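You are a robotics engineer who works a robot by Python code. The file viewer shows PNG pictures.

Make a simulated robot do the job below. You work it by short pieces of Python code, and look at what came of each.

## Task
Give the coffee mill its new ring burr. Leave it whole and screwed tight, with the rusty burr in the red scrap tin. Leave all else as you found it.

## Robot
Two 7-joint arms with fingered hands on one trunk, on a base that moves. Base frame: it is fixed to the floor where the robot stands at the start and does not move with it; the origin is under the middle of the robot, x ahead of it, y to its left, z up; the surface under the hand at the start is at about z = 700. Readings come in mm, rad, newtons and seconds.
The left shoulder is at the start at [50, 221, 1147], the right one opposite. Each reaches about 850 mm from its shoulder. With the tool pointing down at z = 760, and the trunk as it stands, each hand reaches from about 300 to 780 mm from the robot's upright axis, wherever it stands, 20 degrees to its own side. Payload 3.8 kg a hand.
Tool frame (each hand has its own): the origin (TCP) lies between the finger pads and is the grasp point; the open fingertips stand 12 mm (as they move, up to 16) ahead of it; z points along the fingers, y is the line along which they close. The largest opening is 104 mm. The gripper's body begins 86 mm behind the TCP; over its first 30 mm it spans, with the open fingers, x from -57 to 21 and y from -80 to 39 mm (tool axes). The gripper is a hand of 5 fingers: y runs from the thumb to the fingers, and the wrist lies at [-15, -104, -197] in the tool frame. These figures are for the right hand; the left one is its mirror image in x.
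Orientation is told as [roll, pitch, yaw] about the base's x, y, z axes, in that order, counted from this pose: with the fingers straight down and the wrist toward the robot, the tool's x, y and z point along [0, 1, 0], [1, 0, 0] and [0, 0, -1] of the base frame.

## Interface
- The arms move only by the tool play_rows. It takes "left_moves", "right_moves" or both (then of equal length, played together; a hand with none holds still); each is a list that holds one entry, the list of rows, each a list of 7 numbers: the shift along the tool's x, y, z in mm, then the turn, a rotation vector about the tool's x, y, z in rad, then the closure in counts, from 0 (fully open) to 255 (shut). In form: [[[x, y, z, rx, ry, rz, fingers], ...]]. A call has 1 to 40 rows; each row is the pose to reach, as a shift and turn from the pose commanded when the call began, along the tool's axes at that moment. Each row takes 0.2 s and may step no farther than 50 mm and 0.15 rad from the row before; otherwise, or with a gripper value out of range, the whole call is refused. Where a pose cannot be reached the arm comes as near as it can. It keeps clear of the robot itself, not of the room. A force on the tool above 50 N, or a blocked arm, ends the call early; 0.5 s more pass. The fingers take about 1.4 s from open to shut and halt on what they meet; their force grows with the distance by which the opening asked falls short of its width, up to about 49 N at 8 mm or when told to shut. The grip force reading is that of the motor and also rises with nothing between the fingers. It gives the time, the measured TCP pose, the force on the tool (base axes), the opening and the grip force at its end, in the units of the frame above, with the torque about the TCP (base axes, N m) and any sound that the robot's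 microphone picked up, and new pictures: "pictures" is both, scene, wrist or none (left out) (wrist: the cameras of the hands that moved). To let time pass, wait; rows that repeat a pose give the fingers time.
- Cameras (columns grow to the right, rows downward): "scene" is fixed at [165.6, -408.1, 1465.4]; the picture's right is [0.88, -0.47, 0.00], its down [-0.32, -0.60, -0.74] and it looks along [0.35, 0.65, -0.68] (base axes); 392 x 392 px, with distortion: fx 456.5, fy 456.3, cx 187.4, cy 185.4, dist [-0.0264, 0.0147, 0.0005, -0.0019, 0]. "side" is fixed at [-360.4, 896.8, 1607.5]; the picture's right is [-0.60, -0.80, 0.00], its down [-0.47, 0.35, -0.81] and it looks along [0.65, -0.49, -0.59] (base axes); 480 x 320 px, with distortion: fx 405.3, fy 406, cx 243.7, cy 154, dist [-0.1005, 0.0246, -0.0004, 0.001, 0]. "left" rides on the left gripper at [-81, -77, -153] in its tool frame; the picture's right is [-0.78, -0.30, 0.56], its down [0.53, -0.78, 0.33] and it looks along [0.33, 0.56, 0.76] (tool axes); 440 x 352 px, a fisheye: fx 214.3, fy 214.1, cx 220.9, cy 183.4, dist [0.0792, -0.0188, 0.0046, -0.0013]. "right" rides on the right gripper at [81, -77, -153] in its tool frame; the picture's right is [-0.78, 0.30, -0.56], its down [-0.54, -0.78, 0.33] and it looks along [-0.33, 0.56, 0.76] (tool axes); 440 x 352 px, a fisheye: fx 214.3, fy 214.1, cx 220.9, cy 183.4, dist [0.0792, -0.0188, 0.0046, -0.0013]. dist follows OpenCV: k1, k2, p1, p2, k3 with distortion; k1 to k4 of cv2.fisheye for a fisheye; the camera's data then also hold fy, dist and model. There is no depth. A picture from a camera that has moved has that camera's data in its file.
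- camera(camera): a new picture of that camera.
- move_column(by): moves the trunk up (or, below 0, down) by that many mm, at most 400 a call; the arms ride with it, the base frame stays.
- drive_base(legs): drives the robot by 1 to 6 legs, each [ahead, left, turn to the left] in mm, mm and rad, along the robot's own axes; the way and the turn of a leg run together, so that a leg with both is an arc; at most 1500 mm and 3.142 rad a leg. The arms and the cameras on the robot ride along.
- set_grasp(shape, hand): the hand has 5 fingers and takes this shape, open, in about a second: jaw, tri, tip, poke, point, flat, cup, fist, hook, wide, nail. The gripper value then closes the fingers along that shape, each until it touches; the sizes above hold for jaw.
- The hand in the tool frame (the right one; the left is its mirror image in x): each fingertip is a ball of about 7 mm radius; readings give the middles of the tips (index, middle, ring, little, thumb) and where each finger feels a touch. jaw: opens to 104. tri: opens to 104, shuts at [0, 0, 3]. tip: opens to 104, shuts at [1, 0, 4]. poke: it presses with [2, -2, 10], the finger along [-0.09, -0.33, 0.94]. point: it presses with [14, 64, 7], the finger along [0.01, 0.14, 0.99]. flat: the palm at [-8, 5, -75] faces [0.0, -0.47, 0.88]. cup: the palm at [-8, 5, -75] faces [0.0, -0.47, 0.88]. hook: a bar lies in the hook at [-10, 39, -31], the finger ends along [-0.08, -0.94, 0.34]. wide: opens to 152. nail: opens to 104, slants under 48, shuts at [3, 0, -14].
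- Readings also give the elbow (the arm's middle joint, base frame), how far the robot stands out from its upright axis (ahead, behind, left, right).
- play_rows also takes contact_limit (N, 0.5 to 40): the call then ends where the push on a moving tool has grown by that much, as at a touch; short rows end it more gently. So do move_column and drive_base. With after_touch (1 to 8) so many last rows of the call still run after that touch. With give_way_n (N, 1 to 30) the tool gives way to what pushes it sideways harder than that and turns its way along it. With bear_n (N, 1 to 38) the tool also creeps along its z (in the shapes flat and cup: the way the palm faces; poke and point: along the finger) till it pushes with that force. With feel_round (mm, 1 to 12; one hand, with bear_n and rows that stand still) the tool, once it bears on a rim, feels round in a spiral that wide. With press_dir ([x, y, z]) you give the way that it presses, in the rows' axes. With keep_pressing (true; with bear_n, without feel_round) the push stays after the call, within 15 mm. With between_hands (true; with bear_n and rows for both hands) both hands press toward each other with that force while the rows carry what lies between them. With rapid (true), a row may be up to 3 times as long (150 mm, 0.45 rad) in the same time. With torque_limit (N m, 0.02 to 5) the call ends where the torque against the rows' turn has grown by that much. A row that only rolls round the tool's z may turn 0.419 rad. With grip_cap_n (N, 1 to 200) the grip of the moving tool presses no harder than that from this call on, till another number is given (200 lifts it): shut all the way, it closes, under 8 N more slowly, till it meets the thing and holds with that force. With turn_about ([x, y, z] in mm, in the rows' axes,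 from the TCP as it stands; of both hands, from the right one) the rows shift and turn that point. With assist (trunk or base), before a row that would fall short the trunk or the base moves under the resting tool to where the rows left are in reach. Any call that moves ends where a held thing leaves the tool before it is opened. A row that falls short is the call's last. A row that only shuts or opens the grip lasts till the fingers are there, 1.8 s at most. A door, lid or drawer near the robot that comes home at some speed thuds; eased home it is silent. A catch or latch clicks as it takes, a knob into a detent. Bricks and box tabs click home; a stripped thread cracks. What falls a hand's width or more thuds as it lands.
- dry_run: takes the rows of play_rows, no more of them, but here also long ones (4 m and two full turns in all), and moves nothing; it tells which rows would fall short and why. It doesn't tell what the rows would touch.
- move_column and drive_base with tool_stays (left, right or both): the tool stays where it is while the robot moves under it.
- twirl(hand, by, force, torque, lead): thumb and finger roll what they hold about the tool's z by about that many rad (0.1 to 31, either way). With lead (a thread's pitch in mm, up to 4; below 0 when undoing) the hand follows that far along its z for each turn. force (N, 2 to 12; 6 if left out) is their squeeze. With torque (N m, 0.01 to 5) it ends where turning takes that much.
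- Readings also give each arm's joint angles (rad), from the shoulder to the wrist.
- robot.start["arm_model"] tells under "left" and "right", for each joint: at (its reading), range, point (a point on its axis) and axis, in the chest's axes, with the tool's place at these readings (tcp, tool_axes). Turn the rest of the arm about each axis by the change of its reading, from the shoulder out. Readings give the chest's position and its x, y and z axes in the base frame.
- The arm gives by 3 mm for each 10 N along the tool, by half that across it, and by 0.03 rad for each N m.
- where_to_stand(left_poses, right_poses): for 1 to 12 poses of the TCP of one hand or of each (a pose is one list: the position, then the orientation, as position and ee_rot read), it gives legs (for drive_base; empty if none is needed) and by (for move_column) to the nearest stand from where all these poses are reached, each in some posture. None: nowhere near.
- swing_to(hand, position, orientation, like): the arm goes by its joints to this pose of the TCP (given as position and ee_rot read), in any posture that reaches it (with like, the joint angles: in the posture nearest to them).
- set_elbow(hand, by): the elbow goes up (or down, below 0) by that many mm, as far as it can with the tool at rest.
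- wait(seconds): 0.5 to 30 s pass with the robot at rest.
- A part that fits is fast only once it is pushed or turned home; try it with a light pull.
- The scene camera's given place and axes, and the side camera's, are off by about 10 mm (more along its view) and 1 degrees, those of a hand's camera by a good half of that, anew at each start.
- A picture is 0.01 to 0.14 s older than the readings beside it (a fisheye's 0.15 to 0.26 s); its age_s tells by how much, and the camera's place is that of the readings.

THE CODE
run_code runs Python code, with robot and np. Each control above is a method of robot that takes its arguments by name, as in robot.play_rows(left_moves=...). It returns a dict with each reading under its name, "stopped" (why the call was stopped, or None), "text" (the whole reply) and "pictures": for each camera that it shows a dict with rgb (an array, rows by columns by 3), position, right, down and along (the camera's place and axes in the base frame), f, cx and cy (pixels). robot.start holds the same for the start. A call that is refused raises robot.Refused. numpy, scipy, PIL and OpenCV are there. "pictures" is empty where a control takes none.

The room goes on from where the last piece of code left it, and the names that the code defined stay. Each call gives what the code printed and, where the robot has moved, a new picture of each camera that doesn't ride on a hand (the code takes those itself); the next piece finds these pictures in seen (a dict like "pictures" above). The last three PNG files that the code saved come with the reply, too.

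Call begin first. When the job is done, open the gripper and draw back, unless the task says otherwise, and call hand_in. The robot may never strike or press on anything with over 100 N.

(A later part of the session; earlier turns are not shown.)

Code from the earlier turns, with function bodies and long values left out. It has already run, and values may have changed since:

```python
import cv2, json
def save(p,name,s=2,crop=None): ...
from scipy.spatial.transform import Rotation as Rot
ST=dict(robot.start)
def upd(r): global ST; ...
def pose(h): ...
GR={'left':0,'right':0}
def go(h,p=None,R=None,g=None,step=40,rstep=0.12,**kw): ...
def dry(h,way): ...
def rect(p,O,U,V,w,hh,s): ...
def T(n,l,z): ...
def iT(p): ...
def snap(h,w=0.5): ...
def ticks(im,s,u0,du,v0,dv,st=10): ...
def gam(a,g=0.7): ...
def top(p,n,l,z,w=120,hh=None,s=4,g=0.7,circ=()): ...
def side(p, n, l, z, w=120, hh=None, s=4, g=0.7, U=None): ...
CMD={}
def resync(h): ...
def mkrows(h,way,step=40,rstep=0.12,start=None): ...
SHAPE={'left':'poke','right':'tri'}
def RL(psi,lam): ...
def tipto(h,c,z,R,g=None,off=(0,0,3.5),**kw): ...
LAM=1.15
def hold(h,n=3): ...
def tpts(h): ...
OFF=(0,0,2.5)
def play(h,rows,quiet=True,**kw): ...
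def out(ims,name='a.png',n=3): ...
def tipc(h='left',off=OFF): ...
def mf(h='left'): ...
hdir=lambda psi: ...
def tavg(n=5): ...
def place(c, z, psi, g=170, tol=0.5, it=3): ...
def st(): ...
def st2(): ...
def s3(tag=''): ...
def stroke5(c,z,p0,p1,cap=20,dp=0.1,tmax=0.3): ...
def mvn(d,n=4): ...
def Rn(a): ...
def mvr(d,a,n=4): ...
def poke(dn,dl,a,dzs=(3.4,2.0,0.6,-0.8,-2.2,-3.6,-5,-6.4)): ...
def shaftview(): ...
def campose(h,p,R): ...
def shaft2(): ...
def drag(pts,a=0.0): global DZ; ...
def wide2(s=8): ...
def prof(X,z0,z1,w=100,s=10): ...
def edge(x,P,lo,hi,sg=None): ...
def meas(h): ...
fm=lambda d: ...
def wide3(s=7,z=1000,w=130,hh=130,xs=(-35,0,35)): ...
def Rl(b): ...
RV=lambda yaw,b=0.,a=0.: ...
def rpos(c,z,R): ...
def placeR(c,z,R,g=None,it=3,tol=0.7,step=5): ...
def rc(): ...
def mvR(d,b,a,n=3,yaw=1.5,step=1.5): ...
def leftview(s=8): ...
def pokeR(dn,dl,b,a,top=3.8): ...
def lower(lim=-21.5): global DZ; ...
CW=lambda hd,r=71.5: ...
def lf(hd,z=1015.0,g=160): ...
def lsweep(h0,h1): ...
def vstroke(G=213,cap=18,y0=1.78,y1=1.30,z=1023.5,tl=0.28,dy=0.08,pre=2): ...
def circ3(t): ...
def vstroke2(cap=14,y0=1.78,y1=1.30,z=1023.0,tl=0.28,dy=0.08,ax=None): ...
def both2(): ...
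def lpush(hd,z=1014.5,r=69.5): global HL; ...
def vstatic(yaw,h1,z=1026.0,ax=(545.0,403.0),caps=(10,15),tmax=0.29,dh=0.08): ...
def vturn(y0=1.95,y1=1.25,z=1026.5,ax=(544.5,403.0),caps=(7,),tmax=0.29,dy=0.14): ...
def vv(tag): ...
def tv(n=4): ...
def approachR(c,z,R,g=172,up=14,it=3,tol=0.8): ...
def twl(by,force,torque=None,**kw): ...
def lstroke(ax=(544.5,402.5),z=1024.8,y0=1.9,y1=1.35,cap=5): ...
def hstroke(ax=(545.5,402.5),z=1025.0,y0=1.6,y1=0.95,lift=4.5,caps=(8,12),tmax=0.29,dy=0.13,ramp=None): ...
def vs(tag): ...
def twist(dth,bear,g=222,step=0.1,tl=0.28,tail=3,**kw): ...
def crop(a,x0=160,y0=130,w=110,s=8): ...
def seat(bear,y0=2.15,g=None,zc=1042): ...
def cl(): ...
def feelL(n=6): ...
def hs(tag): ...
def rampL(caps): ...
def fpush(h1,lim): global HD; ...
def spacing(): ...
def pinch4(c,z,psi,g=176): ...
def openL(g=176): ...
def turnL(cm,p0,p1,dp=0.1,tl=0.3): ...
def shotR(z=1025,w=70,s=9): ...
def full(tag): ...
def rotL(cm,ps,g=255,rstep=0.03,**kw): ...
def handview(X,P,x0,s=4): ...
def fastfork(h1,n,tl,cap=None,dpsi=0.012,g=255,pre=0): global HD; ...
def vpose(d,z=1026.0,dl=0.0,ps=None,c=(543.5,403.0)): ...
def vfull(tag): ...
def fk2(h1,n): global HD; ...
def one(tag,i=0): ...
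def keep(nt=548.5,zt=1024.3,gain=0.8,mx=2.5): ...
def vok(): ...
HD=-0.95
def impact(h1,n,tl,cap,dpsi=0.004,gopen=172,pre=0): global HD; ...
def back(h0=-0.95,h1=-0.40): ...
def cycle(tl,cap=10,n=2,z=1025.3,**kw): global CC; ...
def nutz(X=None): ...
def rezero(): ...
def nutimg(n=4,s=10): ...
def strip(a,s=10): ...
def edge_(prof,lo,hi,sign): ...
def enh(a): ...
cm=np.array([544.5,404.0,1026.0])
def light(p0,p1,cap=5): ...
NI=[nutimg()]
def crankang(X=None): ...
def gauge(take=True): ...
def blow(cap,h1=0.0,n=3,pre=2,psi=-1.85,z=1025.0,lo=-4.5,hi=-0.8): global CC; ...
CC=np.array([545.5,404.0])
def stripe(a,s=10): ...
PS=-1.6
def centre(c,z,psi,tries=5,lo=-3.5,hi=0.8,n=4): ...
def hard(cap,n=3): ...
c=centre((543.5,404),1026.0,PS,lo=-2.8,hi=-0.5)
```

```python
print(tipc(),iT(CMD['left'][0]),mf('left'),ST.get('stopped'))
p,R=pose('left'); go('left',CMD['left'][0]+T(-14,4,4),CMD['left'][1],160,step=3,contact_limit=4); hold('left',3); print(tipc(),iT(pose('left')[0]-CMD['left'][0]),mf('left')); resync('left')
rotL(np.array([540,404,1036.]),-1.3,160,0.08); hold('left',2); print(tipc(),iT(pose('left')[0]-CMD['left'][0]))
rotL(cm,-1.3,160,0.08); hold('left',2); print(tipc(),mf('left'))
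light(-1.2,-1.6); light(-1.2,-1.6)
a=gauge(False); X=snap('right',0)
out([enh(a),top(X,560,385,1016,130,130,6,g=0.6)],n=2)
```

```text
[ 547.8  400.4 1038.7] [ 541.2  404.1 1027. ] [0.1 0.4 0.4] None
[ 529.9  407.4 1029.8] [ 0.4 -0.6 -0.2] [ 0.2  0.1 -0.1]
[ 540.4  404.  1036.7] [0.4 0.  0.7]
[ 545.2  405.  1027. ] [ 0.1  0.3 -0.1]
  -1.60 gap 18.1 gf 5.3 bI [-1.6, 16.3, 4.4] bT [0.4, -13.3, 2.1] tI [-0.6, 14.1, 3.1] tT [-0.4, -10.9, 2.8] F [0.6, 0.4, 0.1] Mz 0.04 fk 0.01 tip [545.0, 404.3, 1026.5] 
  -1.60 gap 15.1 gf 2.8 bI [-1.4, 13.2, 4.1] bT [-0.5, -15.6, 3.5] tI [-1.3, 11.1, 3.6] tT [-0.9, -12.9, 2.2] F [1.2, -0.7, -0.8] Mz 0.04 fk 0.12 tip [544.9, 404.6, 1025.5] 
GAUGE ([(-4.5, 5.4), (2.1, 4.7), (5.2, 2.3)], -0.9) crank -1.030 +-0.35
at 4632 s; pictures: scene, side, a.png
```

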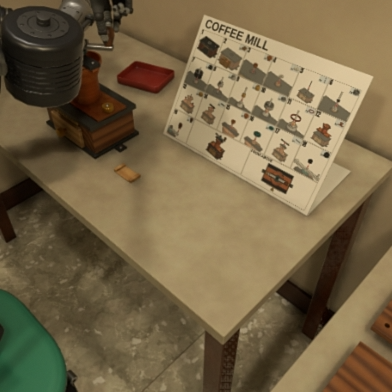

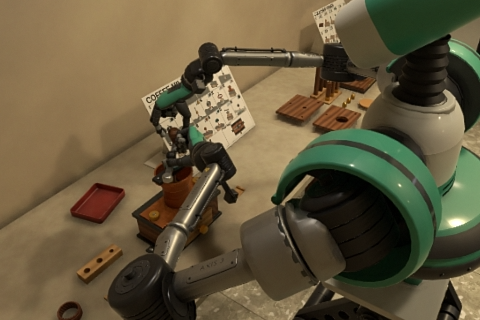

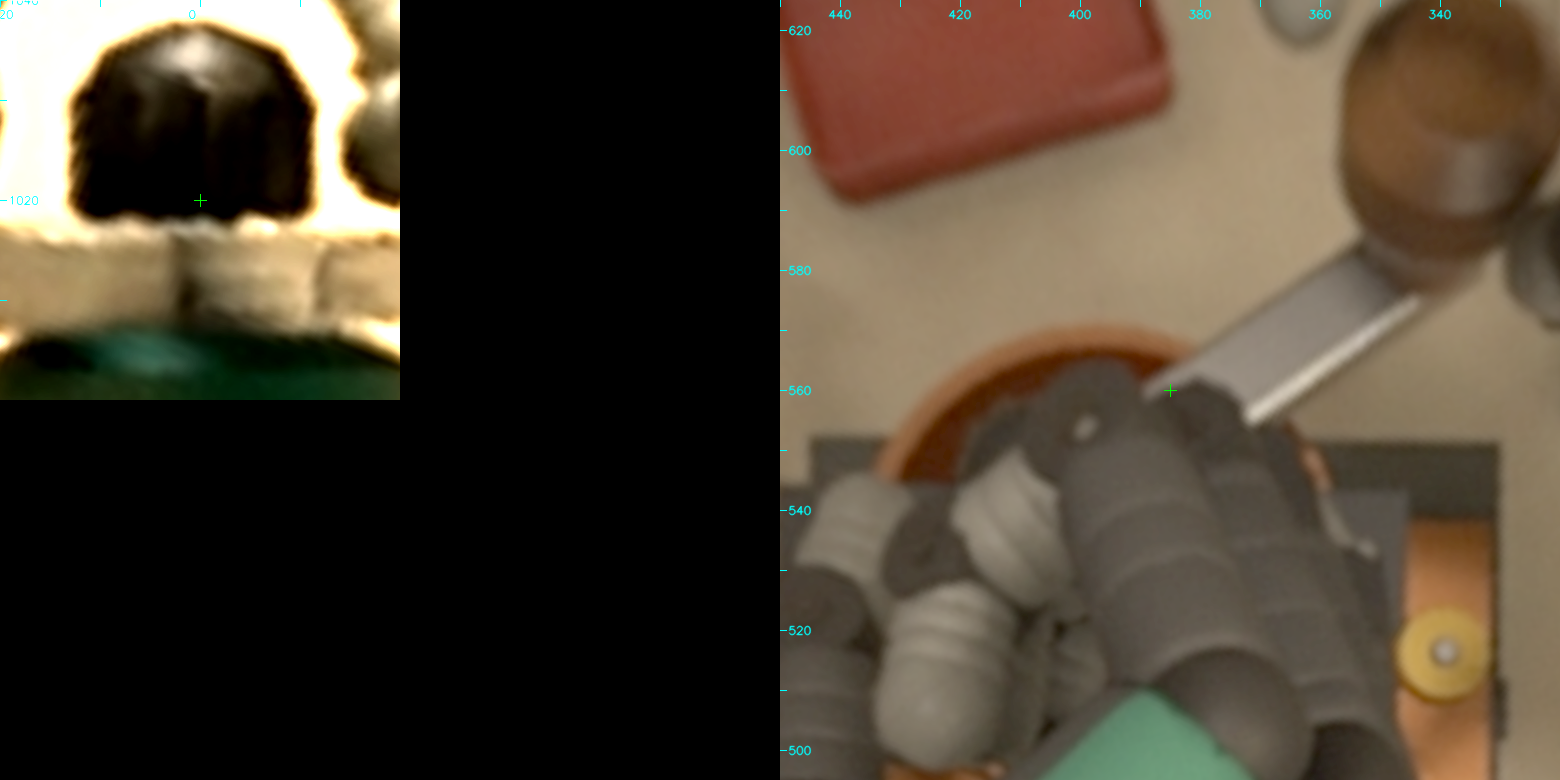

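```python
def sread(a,s=10):
    pk,xc=stripe(a); g=a.mean(2); row=g[int((1040-1013.5)*s):int((1040-1009)*s)].mean(0)
    x=np.arange(-70,61); v=np.interp(x+(xc+20)*s,np.arange(len(row)),row); v=cv2.GaussianBlur(v[:,None].astype(np.float32),(0,0),3)[:,0]
    cr=x[np.argmin(v)]/s; pk=sorted(pk,key=lambda q:-q[1])[:2]
    return [round(float((q[0]-cr)%6.6),1) for q in pk],pk,float(cr)
for a in NI[3:]: print(sread(a))
def gauge(take=True):
    if take:
        play('left',[[0,0,0,0,0,0,165]]); fk2(-0.9,max(2,int(abs(HD+0.9)/0.12)+1))
        light(-1.1,-1.6); light(-1.2,-1.6)
    rotL(cm,-1.3,160,0.1); a=nutimg(3); print('GAUGE',sread(a)); NI.append(a); return a
def light(p0,p1,cap=5,keep=False):
    rotL(cm,p0,172,0.1); play('left',[[0,0,0,0,0,0,255]],grip_cap_n=cap); rotL(cm,p1,255,0.08); t=tpts('left')
    ok=t[0] is not None and t[4] is not None and np.linalg.norm(ST['left_ft_force'])<5
    if keep or not ok: full('  %.2f'%p1)
    if not keep: play('left',[[0,0,0,0,0,0,165]])
    return ok
def blow2(cap,n=2,pre=1,dpsi=0.0,p1=-1.75,tl=None):
    for k in range(3):
        ok=light(p1+0.25,p1,keep=True); a=tavg(2); f=ST['left_fingertips']
        d=None if a is None else a[:,2].mean()-(f[0][2]+f[4][2])/2
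        print('  d',None if d is None else round(d,1))
        if ok and d is not None and -2.2<d<0.1: break
        play('left',[[0,0,0,0,0,0,172]])
        if d is not None: cm[:2]+=np.clip((d+0.9)*1.5,-2,2)*hdir(p1)
    else: return None
    r=impact(0.0,n,tl,cap,dpsi=dpsi,gopen=160,pre=pre); hold('left',2); full('  after'); return r
cm=np.array([544.5,404.0,1025.0])
for i in range(2):
    r=blow2(9)
    if r is None or r.get('stopped'): break
    gauge()
out([enh(a) for a in NI[-3:]])
```

```text
([3.4, 3.4], [(1.8, 8.8), (-4.8, 6.5)], -1.6)
([3.3, 3.6], [(1.7, 11.2), (-4.6, 8.1)], -1.6)
([3.5, 3.5], [(1.7, 8.7), (-4.9, 5.6)], -1.8)
([3.9, 4.0], [(1.7, 11.6), (-4.8, 7.4)], -2.2)
([3.5, 3.7], [(1.5, 9.0), (-4.9, 6.5)], -2.0)
([3.2, 3.3], [(1.5, 8.6), (-5.0, 6.4)], -1.7)
([3.1, 3.4], [(-3.6, 4.9), (3.3, 2.5)], -0.1)
([3.1, 3.3], [(-3.9, 5.5), (2.9, 3.7)], -0.4)
([2.5, 2.5], [(-4.5, 5.4), (2.1, 4.7)], -0.4)
  -1.75 gap 19.3 gf 3.4 bI [-1.6, 14.1, 3.8] bT [0.0, -16.4, 2.8] tI [-0.5, 11.9, 2.8] tT [-0.2, -12.8, 1.9] F [0.6, -1.3, 1.5] Mz 0.04 fk -0.04 tip [545.5, 403.4, 1024.1] 
  d 4.0
  -1.75 gap 18.3 gf 4.8 bI [-0.8, 14.9, 4.2] bT [-1.0, -15.0, 2.7] tI [-0.4, 12.5, 4.6] tT [0.3, -11.0, 3.8] F [-2.1, -0.9, 1.2] Mz 0.07 fk 0.02 tip [543.5, 404.0, 1024.6] 
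  d 0.4
  -1.75 gap 18.0 gf 4.5 bI [-0.1, 14.9, 2.8] bT [-1.3, -12.6, 1.7] tI [-1.2, 13.4, 4.5] tT [0.0, -10.1, 3.3] F [-4.5, -1.5, 0.6] Mz 0.22 fk -0.07 tip [542.3, 404.4, 1025.4] 
  d 1.1
at 4653 s; pictures: scene, side, a.png
```

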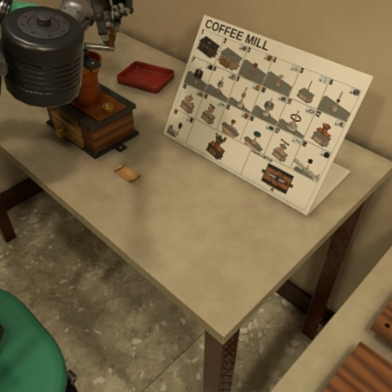

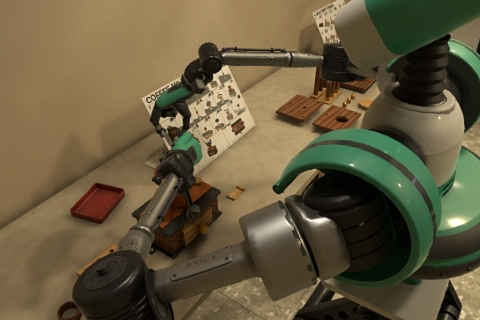

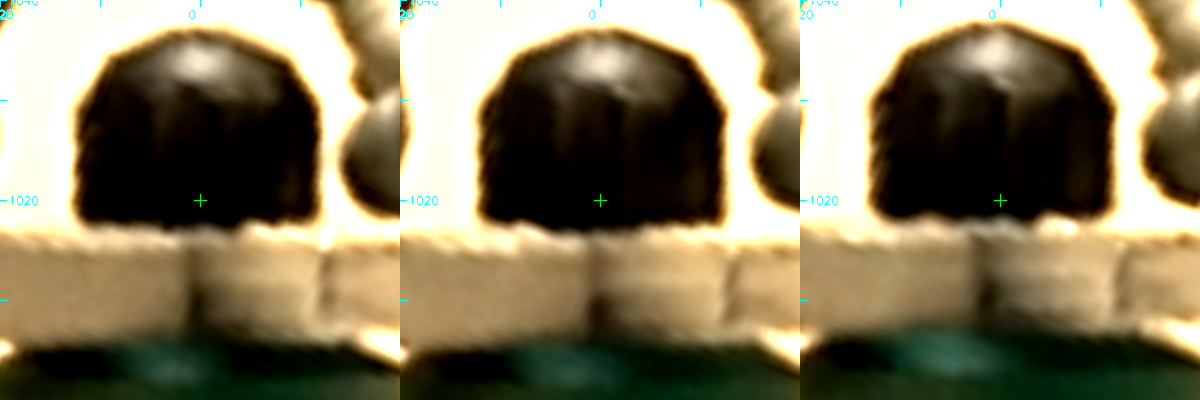

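```python
cm=np.array([544.5,404.0,1025.8]); play('left',[[0,0,0,0,0,0,165]]); rotL(cm,-1.4,165,0.08)
H0=-0.8; fk2(H0,2)
def gauge(take=True):
    if take:
        play('left',[[0,0,0,0,0,0,165]]); fk2(H0,max(2,int(abs(HD-H0)/0.12)+1))
        light(-1.0,-1.5); light(-1.1,-1.5)
    rotL(cm,-1.3,160,0.1); a=nutimg(3); print('GAUGE',sread(a)); NI.append(a); return a
def blow3(cap,n=2,pre=2,dpsi=0.0,ps=-1.5,D=4.5,z=1024.8,tl=None,h1=0.0):
    go('left',*vpose(D,z,ps=ps,c=(543.5,403.5)),170,step=3,rstep=0.08); hold('left',1)
    play('left',[[0,0,0,0,0,0,255]],grip_cap_n=5); full('  5'); t=tpts('left')
    if t[0] is None or t[4] is None or (t[0][2]+t[4][2])/2>3.0 or np.linalg.norm(ST['left_ft_force'])>5: play('left',[[0,0,0,0,0,0,170]]); print('skip'); return None
    r=impact(h1,n,tl,cap,dpsi=dpsi,gopen=160,pre=pre); hold('left',2); full('  after'); return r
gauge()
for i in range(2):
    r=blow3(9)
    if r is None or r.get('stopped'): break
    gauge()
out([enh(a) for a in NI[-3:]])
```

```text
GAUGE ([2.7, 2.8], [(-3.2, 8.8), (3.5, 6.7)], 0.7)
  5 gap 22.9 gf 4.8 bI [0.6, 15.2, 2.5] bT [0.7, -16.8, 1.3] tI [-0.9, 12.0, 1.7] tT [-0.7, -12.0, 1.0] F [0.4, -1.5, 0.4] Mz 0.02 fk 0.04 tip [547.0, 405.0, 1024.2] 
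dt 2.5 hd 0.00 None []
  after gap 39.5 gf 0.0 bI [-0.3, 26.4, 4.1] bT [-0.1, -29.0, 2.3] tI None tT None F [-0.3, -0.1, -0.2] Mz -0.02 fk 0.02 tip [546.7, 404.6, 1025.2] 
GAUGE ([3.0, 3.1], [(-2.5, 10.5), (4.2, 7.9)], 1.1)
  5 gap 16.4 gf 5.1 bI [-1.2, 11.8, 4.4] bT [-0.3, -15.4, 2.3] tI None tT None F [-0.3, -1.2, 2.7] Mz -0.05 fk -0.00 tip [547.5, 404.1, 1023.8] 
skip
at 4695 s; pictures: scene, side, a.png
```

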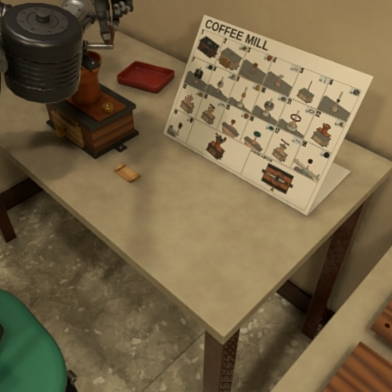

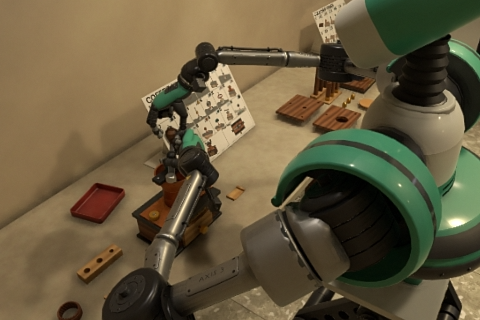

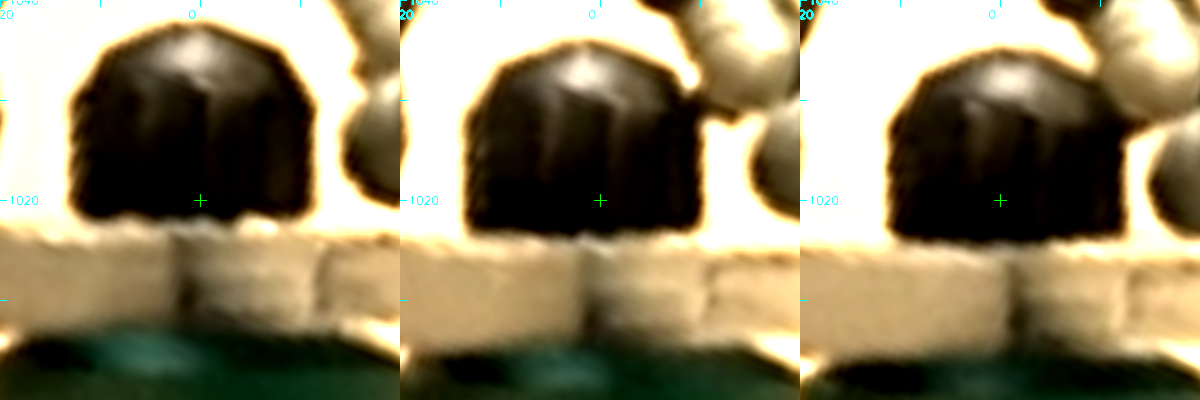

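```python
cm=np.array([544.5,404.0,1026.2]); LI=[]
for i in range(7):
    ok=light(-1.5,-1.24); rotL(cm,-1.3,160,0.1); a=nutimg(2); LI.append(a); print(i,sread(a))
    if not ok: break
out([enh(a) for a in LI],n=4)
```

```text
0 ([5.9, 6.0], [(0.2, 7.7), (-6.3, 4.6)], 0.9)
1 ([0.2, 0.2], [(1.3, 6.4), (-5.3, 5.9)], 1.1)
2 ([0.8, 0.8], [(-4.1, 5.9), (2.5, 5.4)], 1.7)
3 ([1.3, 1.5], [(-2.6, 7.0), (4.2, 2.8)], 2.7)
4 ([1.0, 1.2], [(-2.8, 6.7), (4.0, 3.1)], 2.8)
5 ([0.9, 1.0], [(-2.8, 7.3), (3.9, 2.7)], 2.9)
6 ([1.1, 1.5], [(-2.9, 7.1), (4.1, 3.2)], 2.6)
at 4738 s; pictures: scene, side, a.png
```

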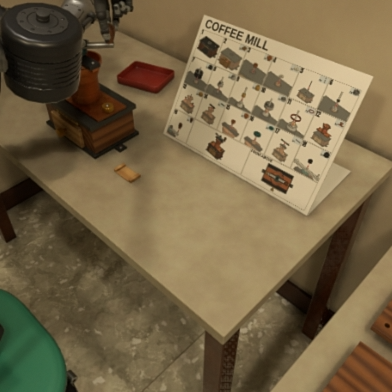

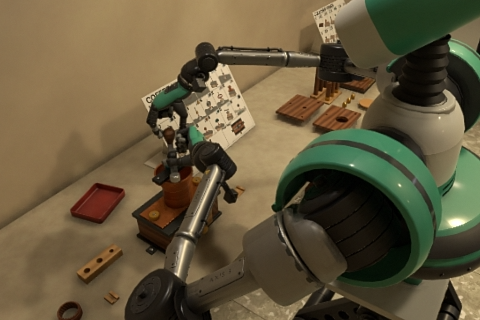

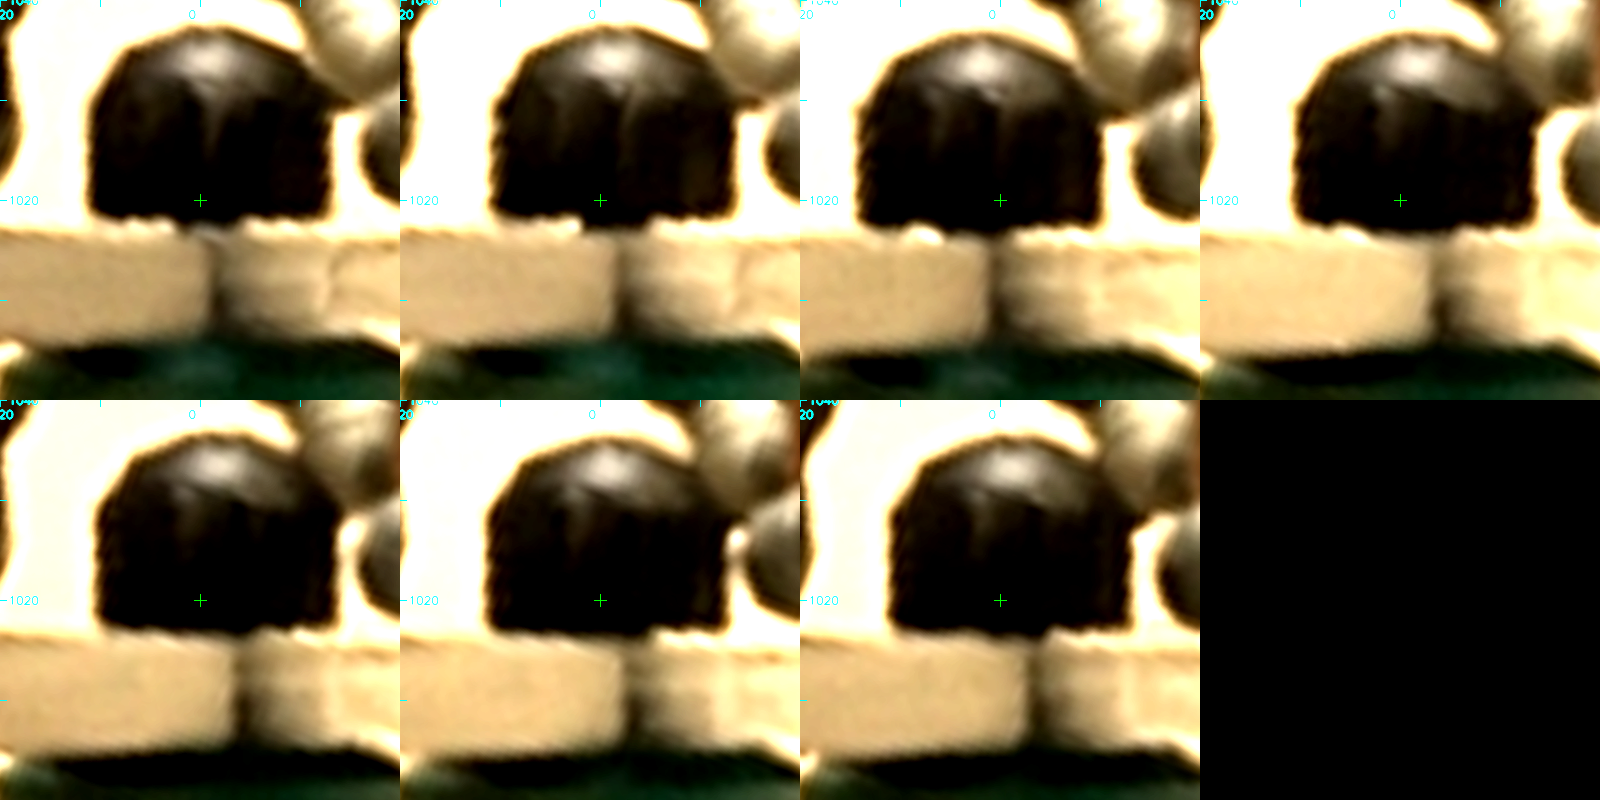

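```python
def reset(n=2):
    play('left',[[0,0,0,0,0,0,165]],grip_cap_n=5)
    p,R=CMD['left']; go('left',p+T(-3,0,3),R,165,step=3); hold('left',2); resync('left')
    fk2(H0,max(2,int(abs(HD-H0)/0.12)+1)); hold('right',2)
    if np.linalg.norm(mf('right'))<0.8 and np.linalg.norm(pose('right')[0]-CMD['right'][0])>1.5: resync('right'); fk2(H0,1)
    return all([light(-1.0,-1.5) for k in range(n)])
def blow3(cap,n=2,pre=1,dpsi=0.004,ps=-1.5,D=3.5,z=1025.5,tl=None,h1=-0.02):
    for k in range(3):
        go('left',*vpose(D,z+0.5*k,ps=ps,c=(543.5,403.5)),170,step=3,rstep=0.08); hold('left',1)
        play('left',[[0,0,0,0,0,0,255]],grip_cap_n=5); full('  5'); t=tpts('left')
        if t[0] is None or t[4] is None or (t[0][2]+t[4][2])/2>2.9 or np.linalg.norm(ST['left_ft_force'])>5: play('left',[[0,0,0,0,0,0,170]]); print('again'); D+=1
        else: break
    else: return None
    r=impact(h1,n,tl,cap,dpsi=dpsi,gopen=160,pre=pre); hold('left',2)
    if np.linalg.norm(mf('left'))>2: print('FORCE',mf('left')); return None
    return r
tl=0.09
for i in range(3):
    if not reset(): break
    print('--- tl',tl); r=blow3(9,tl=tl)
    if r is None: break
    if r.get('stopped'): tl=round(tl+0.03,2)
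out([nutz()])
```

```text
--- tl 0.09
  5 gap 20.6 gf 4.4 bI [0.2, 15.9, 4.1] bT [-0.6, -18.0, 2.2] tI [-0.6, 10.6, 1.8] tT [-1.3, -11.6, 1.0] F [0.8, -0.7, 0.3] Mz 0.01 fk 0.04 tip [544.9, 403.9, 1025.7] 
dt 2.2 hd -0.02 None []
  -1.50 gap 14.9 gf 5.3 bI [-1.2, 9.8, 2.7] bT [-0.6, -12.1, 2.8] tI [4.3, 9.6, 10.1] tT [4.4, -11.6, 9.2] F [-5.2, -3.2, 3.6] Mz 0.27 fk -0.06 tip [537.8, 401.4, 1027.6] 
  -1.50 gap 9.9 gf 5.0 bI [-2.6, 7.8, 4.6] bT [-0.8, -10.0, 0.9] tI [3.4, 7.3, 9.8] tT [1.0, -8.8, 6.5] F [-7.7, -5.0, 3.0] Mz 0.12 fk -0.02 tip [535.1, 400.3, 1027.4]
at 4774 s; pictures: scene, side, a.png
```

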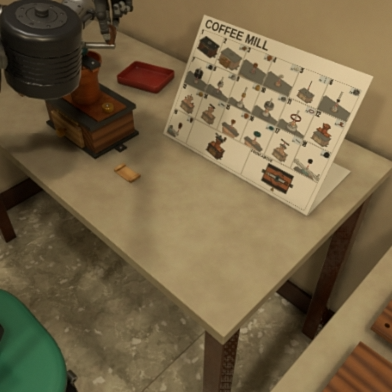

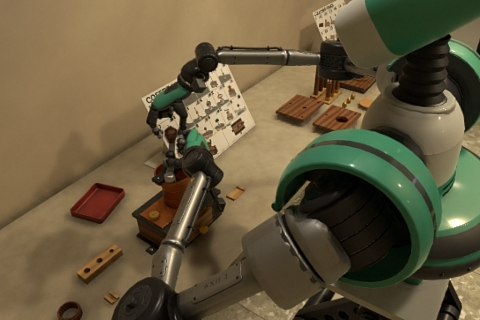

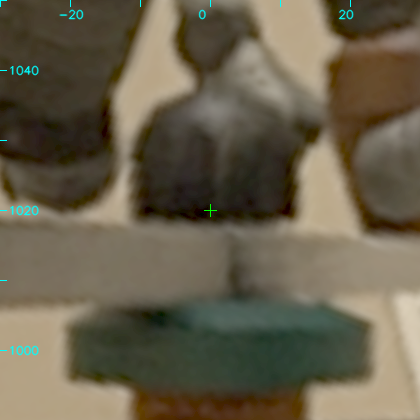

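```python
play('left',[[0,0,0,0,0,0,160]],grip_cap_n=4)
p,R=CMD['left']; go('left',p+T(-8,0,8),R,160,step=3); go('left',p+T(-2,0,10),R,160,step=3); hold('left',2); print(iT(pose('left')[0]-CMD['left'][0]),mf('left')); resync('left')
cm=np.array([545.0,404.0,1026.2]); print(light(-1.0,-1.5),light(-1.1,-1.5)); gauge(False)
PS=-1.5
go('left',*vpose(6,1027,c=(543.5,403.5)),165,step=3,rstep=0.08); go('left',*vpose(12,1025.5,c=(543.5,403.5)),165,step=2); hold('left',2); vfull('in')
play('left',[[0,0,0,0,0,0,222]],grip_cap_n=4); hold('left',2); vfull('cap4')
for cp in (10,40): play('left',[[0,0,0,0,0,0,222]]*3,grip_cap_n=cp); F=vfull('cap%d'%cp)
if np.linalg.norm(F)<10:
    for D in (10,8,6,4):
        go('left',*vpose(D,1025.5,c=(543.5,403.5)),222,step=1); hold('left',2); F=vfull('D%g'%D)
        if np.linalg.norm(F)>14 or F[2]<-2 or F[2]>7: break
out([shotR(1025,90,7),side(snap('left',0),543.5,403,1025,70,70,9,g=0.5)])
```

```text
[-1.1  0.3 -2. ] [ 0.2  0.  -0. ]
  -1.50 gap 16.6 gf 5.0 bI [-0.9, 12.1, 2.4] bT [-1.0, -12.6, 2.5] tI [-1.9, 10.0, 3.9] tT [-0.6, -10.8, 4.6] F [-6.0, -1.3, 1.9] Mz 0.06 fk 0.04 tip [540.6, 402.1, 1029.0] 
True False
GAUGE ([2.9, 2.7], [(-3.4, 9.1), (3.0, 8.5)], 0.3)
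in gf 0.1 sp 51.1 bz 4.5 2.4 tI None tT None [] F [-0.4, -0.2, 0.2] tau -0.00 fk 0.06 tip [554.2, 402.2, 1027.1] 
cap4 gf 4.1 sp 30.4 bz 2.5 3.3 tI [-1.7, 11.1, -1.2] tT [-0.7, -10.0, 0.3] [] F [1.3, 1.6, -0.1] tau 0.03 fk 0.05 tip [554.6, 402.5, 1026.9] 
cap10 gf 6.1 sp 13.1 bz 1.6 1.3 tI [-3.2, 9.9, -6.4] tT [-0.6, -8.8, -7.9] [] F [3.8, 0.8, 1.5] tau -0.01 fk 0.03 tip [555.9, 403.5, 1025.2] 
cap40 gf 1.2 sp 18.3 bz 3.2 2.3 tI [-2.1, 10.9, -5.5] tT [-1.4, -10.0, -7.2] [] F [1.2, -0.1, 0.5] tau -0.03 fk 0.04 tip [554.6, 404.1, 1026.4] 
D10 gf 0.9 sp 25.5 bz 2.6 3.3 tI [-2.0, 10.4, -2.3] tT [-1.3, -11.6, -5.2] [] F [-0.3, -0.1, 0.8] tau -0.02 fk -0.02 tip [553.3, 403.0, 1024.8] 
D8 gf 0.5 sp 24.0 bz 4.6 2.8 tI [-2.3, 10.9, -1.9] tT [0.6, -10.8, -5.3] [] F [1.2, 0.8, 1.0] tau 0.02 fk -0.00 tip [551.8, 403.6, 1024.6] 
D6 gf 1.1 sp 23.3 bz 4.6 3.1 tI [-2.2, 11.3, -0.9] tT [-1.0, -10.0, -2.7] [] F [3.2, -0.6, -0.2] tau 0.01 fk 0.04 tip [549.4, 403.0, 1026.0] 
D4 gf 0.9 sp 23.8 bz 4.6 3.2 tI [-2.7, 11.1, -0.9] tT [0.1, -11.1, -3.3] [] F [4.3, 0.1, 0.1] tau -0.02 fk 0.05 tip [549.5, 403.5, 1025.3]
at 4806 s; pictures: scene, side, a.png
```

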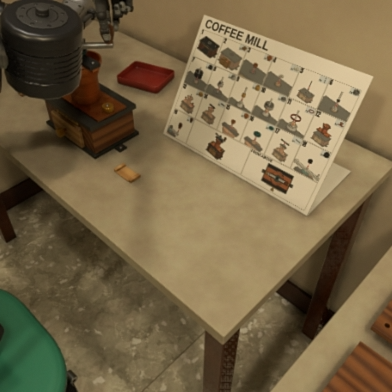

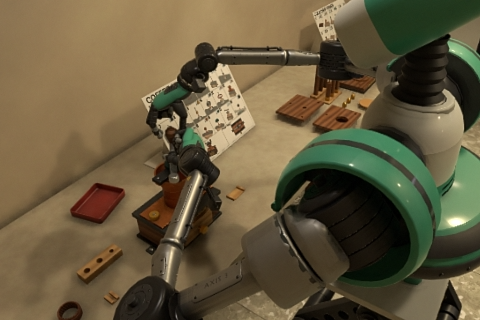

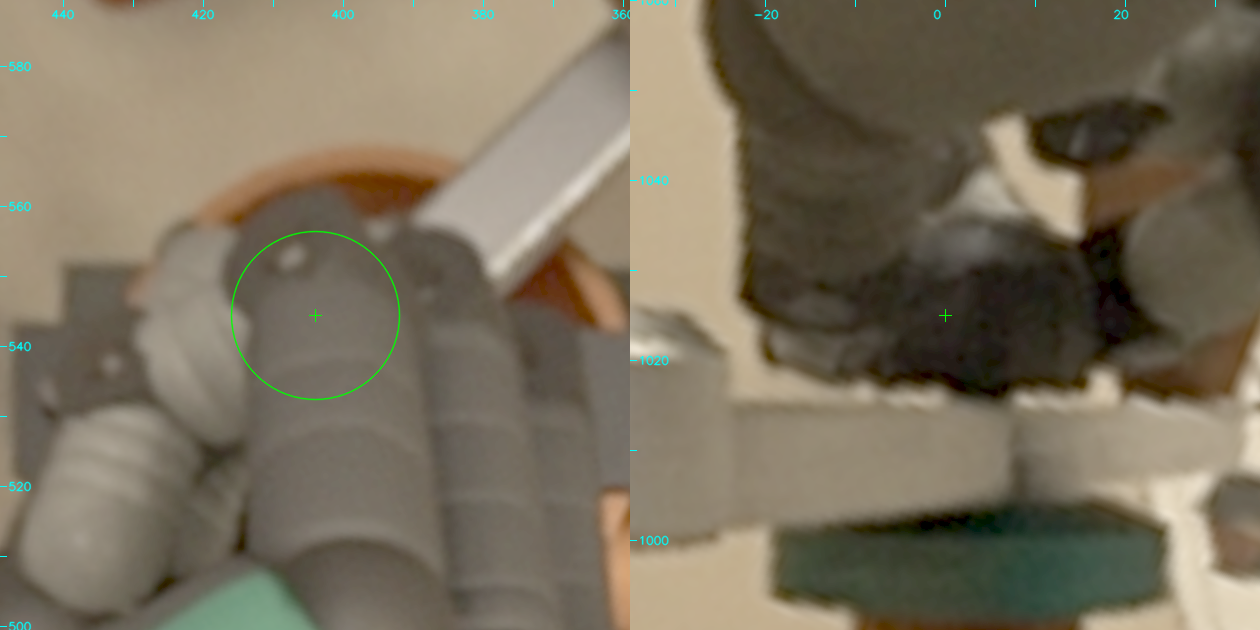

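```python
go('left',*vpose(7,1026,c=(543.5,403.5)),222,step=2); play('left',[[0,0,0,0,0,0,160]],grip_cap_n=4); hold('left',2); vfull('open')
go('left',*vpose(0,1045,c=(543.5,403.5)),160,step=4,contact_limit=4)
tipto('left',(450,420),1095,RL(-1.6,LAM),160,off=OFF,step=20)
R_=RL(-1.6,1.57); go('left',T(450,420,1110),R_,0,step=15,rstep=0.08)
upd(robot.set_grasp(shape='hook',hand='left')); resync('left'); GR['left']=0; SHAPE['left']='hook'
print(iT(snap('right',0)['position']))
fk2(-0.6,2); X=snap('right',0.5); print(iT(X['position']),iT(X['along'])); save(gam(X['rgb']),'r.png',2)
```

```text
open gf 0.1 sp 54.2 bz 4.3 3.3 tI None tT None [] F [-0.1, -0.2, 0.4] tau -0.02 fk 0.01 tip [549.4, 402.3, 1025.3] 
[ 484.4  364.9 1192.3]
[ 494.   354.6 1193.6] [ 0.6  0.2 -0.8]
at 4817 s; pictures: scene, side, r.png
```

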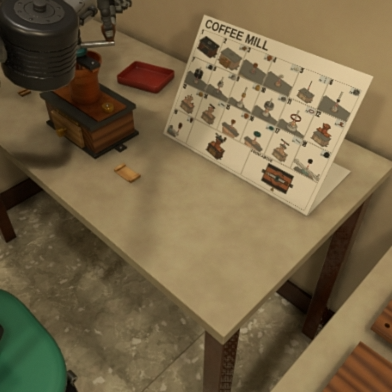

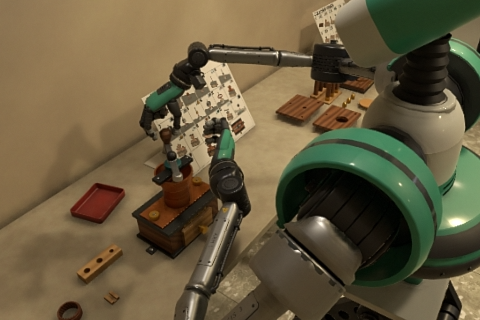

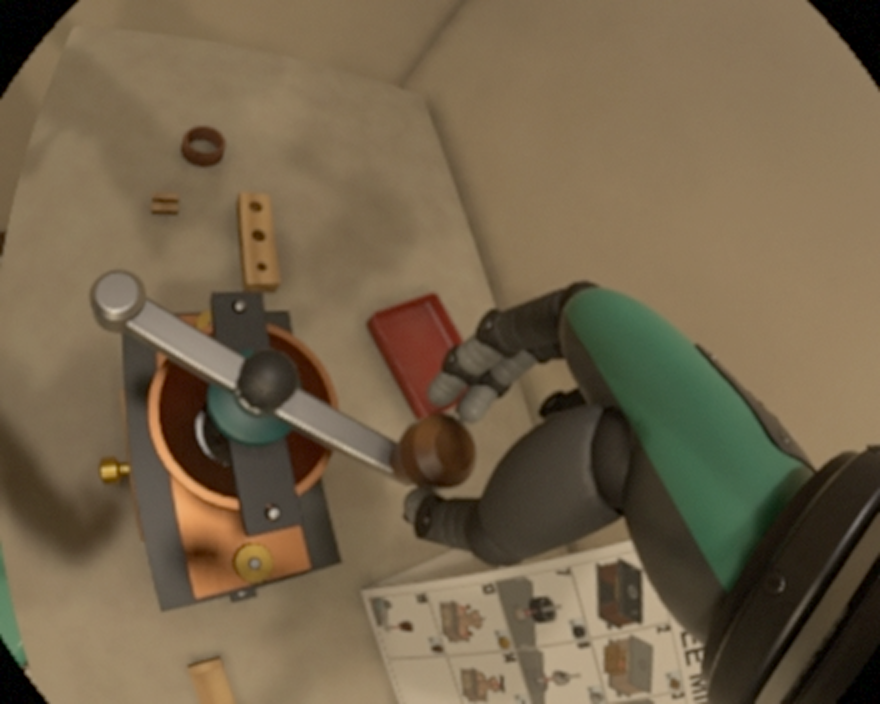

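```python
Rq=RL(-1.6,1.57)@Rot.from_rotvec([0,0,0.7]).as_matrix(); print(iT(Rq[:,0]),iT(Rq[:,1]),iT(Rq[:,2]))
way=[(T(470,520,1110),RL(-1.6,1.57),0),(T(600,560,1085),Rq,0)]
for p,R,g in way: print(iT(p+R@np.array([-81,-77,-153.])),iT(p+R@np.array([-50,70,-40.])),iT(p+R@np.array([55,70,-20.])))
d=dry('left',way)
if 'every row is in reach' in d['text'] and iT(Rq[:,0])[1]<0:
    play('left',mkrows('left',way,20,0.1)); HP=[]
    for g in (0,90,150,200,255):
        play('left',[[0,0,0,0,0,0,g]],grip_cap_n=6); hold('left',2); HP.append((g,snap('right',0),pose('left'),ST['left_fingertips']))
    play('left',[[0,0,0,0,0,0,0]])
    def handview(X,P,x0,s=5):
        p,R=P; O=p+R@np.array([x0,-40,10.]); im=gam(rect(X,O,R[:,1],-R[:,2],120,130,s),0.5); return ticks(im,s,-40,1,10,-1)
    out([handview(q[1],q[2],48) for q in HP]); save(gam(HP[0][1]['rgb']),'r.png',2)
```

```text
[-0.  -0.6  0.8] [-0.  -0.8 -0.6] [ 1. -0. -0.]
[ 319.2  601.4 1029.1] [ 427.9  451.2 1060. ] [ 448.   450.6 1165. ]
[ 450.3  675.5 1072.8] [ 559.3  539.9 1001.7] [ 577.4  471.7 1082. ]
every row is in reach
left fingertips at the last pose, as now bent (base frame): [[390.0, 693.0, 1058.0], [400.0, 679.0, 1070.0], [397.0, 672.0, 1087.0], [384.0, 663.0, 1108.0], [361.0, 700.0, 1017.0]]
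at 4837 s; pictures: scene, side, a.png, r.png
```

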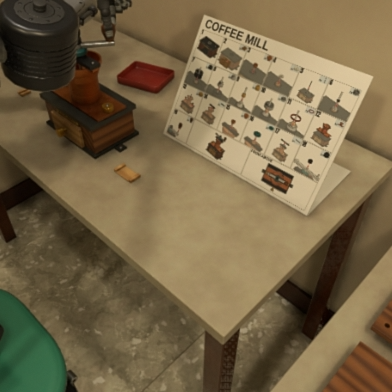

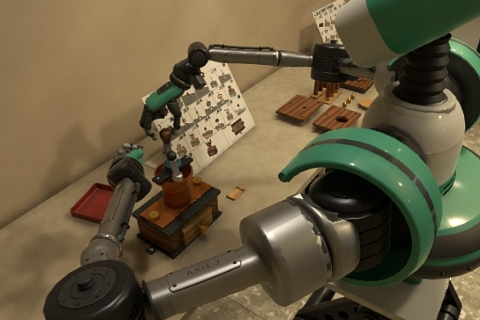

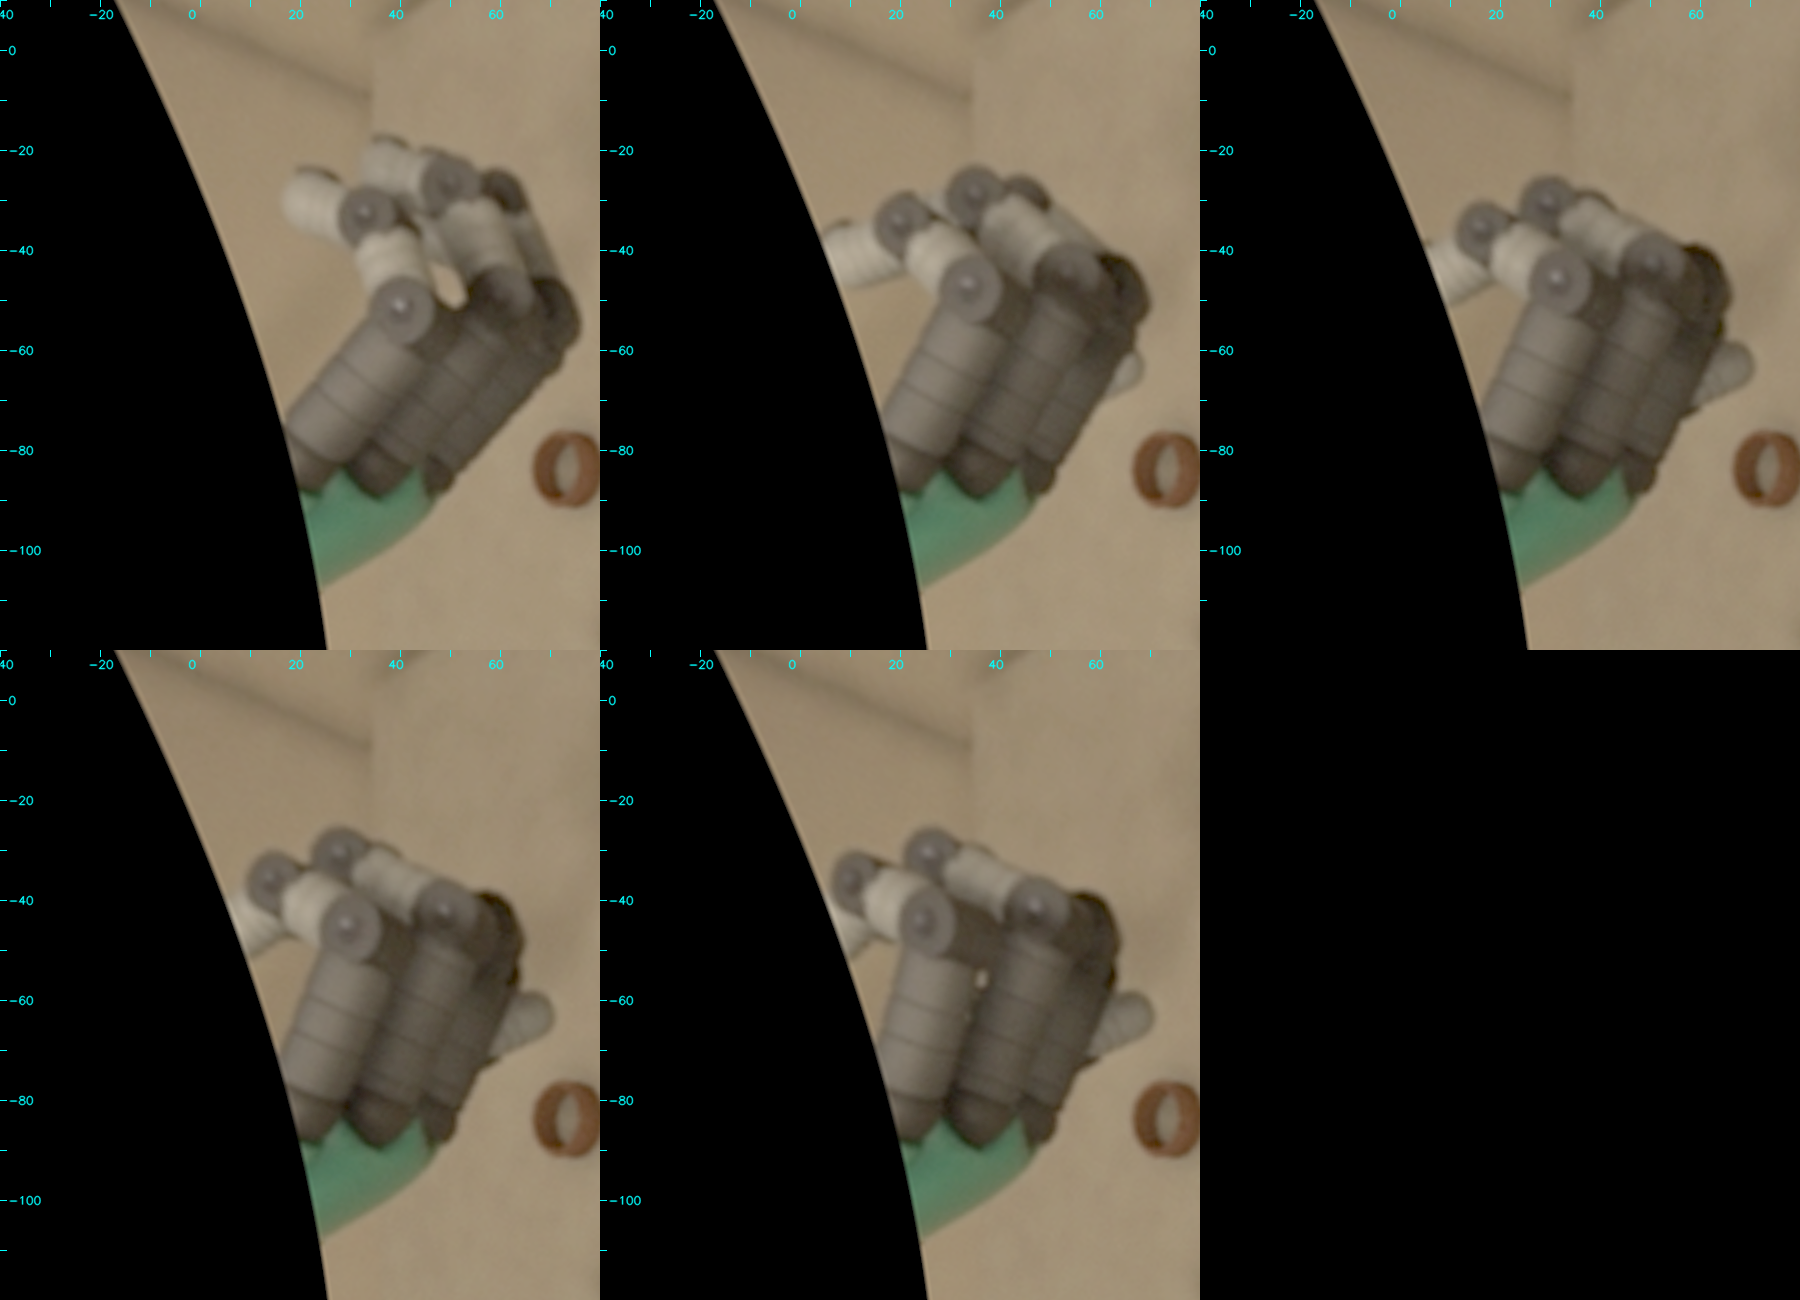

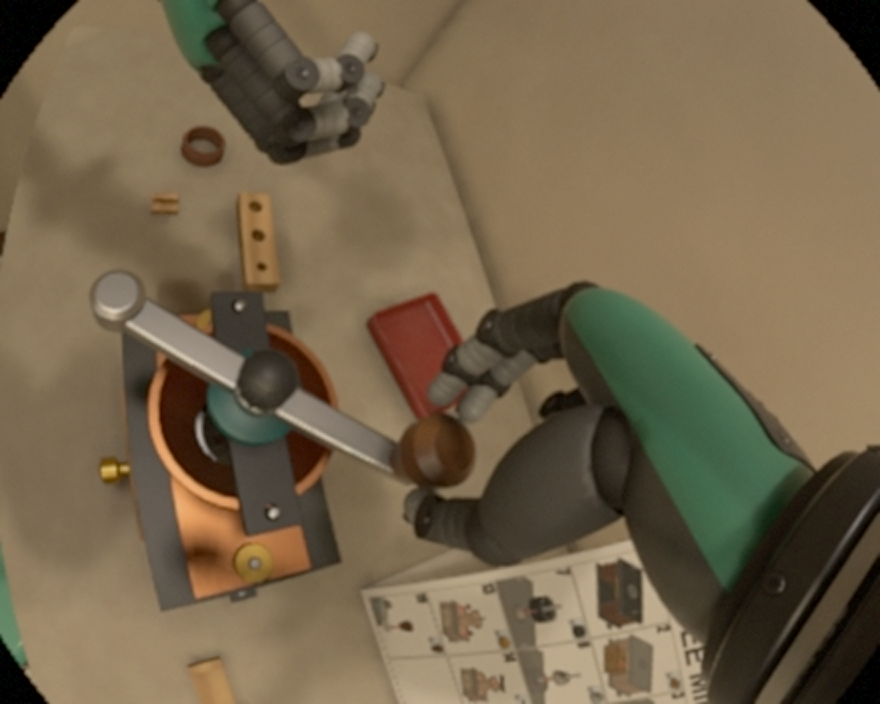

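```python
play('left',mkrows('left',[(T(470,520,1110),RL(-1.6,1.57),0),(T(440,470,1100),RL(-1.6,LAM),0)],20,0.1))
upd(robot.set_grasp(shape='tip',hand='left')); resync('left'); GR['left']=0; SHAPE['left']='tip'
play('left',[[0,0,0,0,0,0,165]],grip_cap_n=4)
tipto('left',(500,410),1070,RL(-1.5,LAM),165,off=OFF,step=15,rstep=0.08)
tipto('left',(544.5,404),1055,RL(-1.5,LAM),165,off=OFF,step=10)
tipto('left',(544.5,404),1027,RL(-1.5,LAM),165,off=OFF,step=5,contact_limit=3); hold('left',2); print(tipc(),mf('left'),ST.get('stopped'))
cm=np.array([545.0,404.0,1026.0]); gauge()
GL=222
def firm(c,z,psi,caps,minsp=(34.6,34.0,33.0,32.0,31.0,30.5),tries=6):
    c=np.array(c,float)
    for k in range(tries):
        ps=psi+(0,0.13,-0.13,0.07,-0.07,0.2)[k%6]
        place(c,z,ps,g=174,it=2)
        play('left',[[0,0,0,0,0,0,GL]],grip_cap_n=4); a=tavg(2); log=['psi %.2f'%ps]
        if a is not None:
            dz=(a[:,2].mean()-3.3)*3.2; log.append('dz %.1f sp %.1f tip %s'%(dz,spacing(),tipc().round(1)))
            ok=-4<dz<1.5 and spacing()>minsp[0]
            if not -4<dz<1.5: c=c+np.clip(dz+1.2,-3,3)*0.6*hdir(ps)
            for i,cp in enumerate(caps):
                if not ok: break
                play('left',[[0,0,0,0,0,0,GL]]*2,grip_cap_n=cp); log.append('%g:%.1f/%.1f'%(cp,ST['left_grip_force'],spacing())); ok=spacing()>minsp[i+1] and np.linalg.norm(ST['left_ft_force'])<4
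            if ok: print(*log); return c
        play('left',[[0,0,0,0,0,0,174]],grip_cap_n=4); print(*log,'-- no')
    return None
c=firm((544.5,404),1025.0,-1.5,(7,10,13,16))
play('left',[[0,0,0,0,0,0,174]],grip_cap_n=4)
out([enh(NI[-1])])
```

```text
[ 544.9  403.8 1026.5] [0.  0.2 0. ] None
GAUGE ([3.1, 3.3], [(-2.2, 8.7), (4.6, 1.8)], 1.3)
psi -1.50 dz -4.6 sp 35.2 tip [ 545.1  404.8 1024.1] -- no
psi -1.37 dz 20.7 sp 23.6 tip [ 537.   401.4 1026. ] -- no
psi -1.63 dz 1.5 sp 34.0 tip [ 544.2  404.1 1024.9] -- no
psi -1.43 dz -0.6 sp 35.3 tip [ 546.6  404.  1026.1] 7:7.4/36.0 10:10.6/34.2 13:13.2/32.8 16:15.7/32.8
at 4890 s; pictures: scene, side, a.png
```

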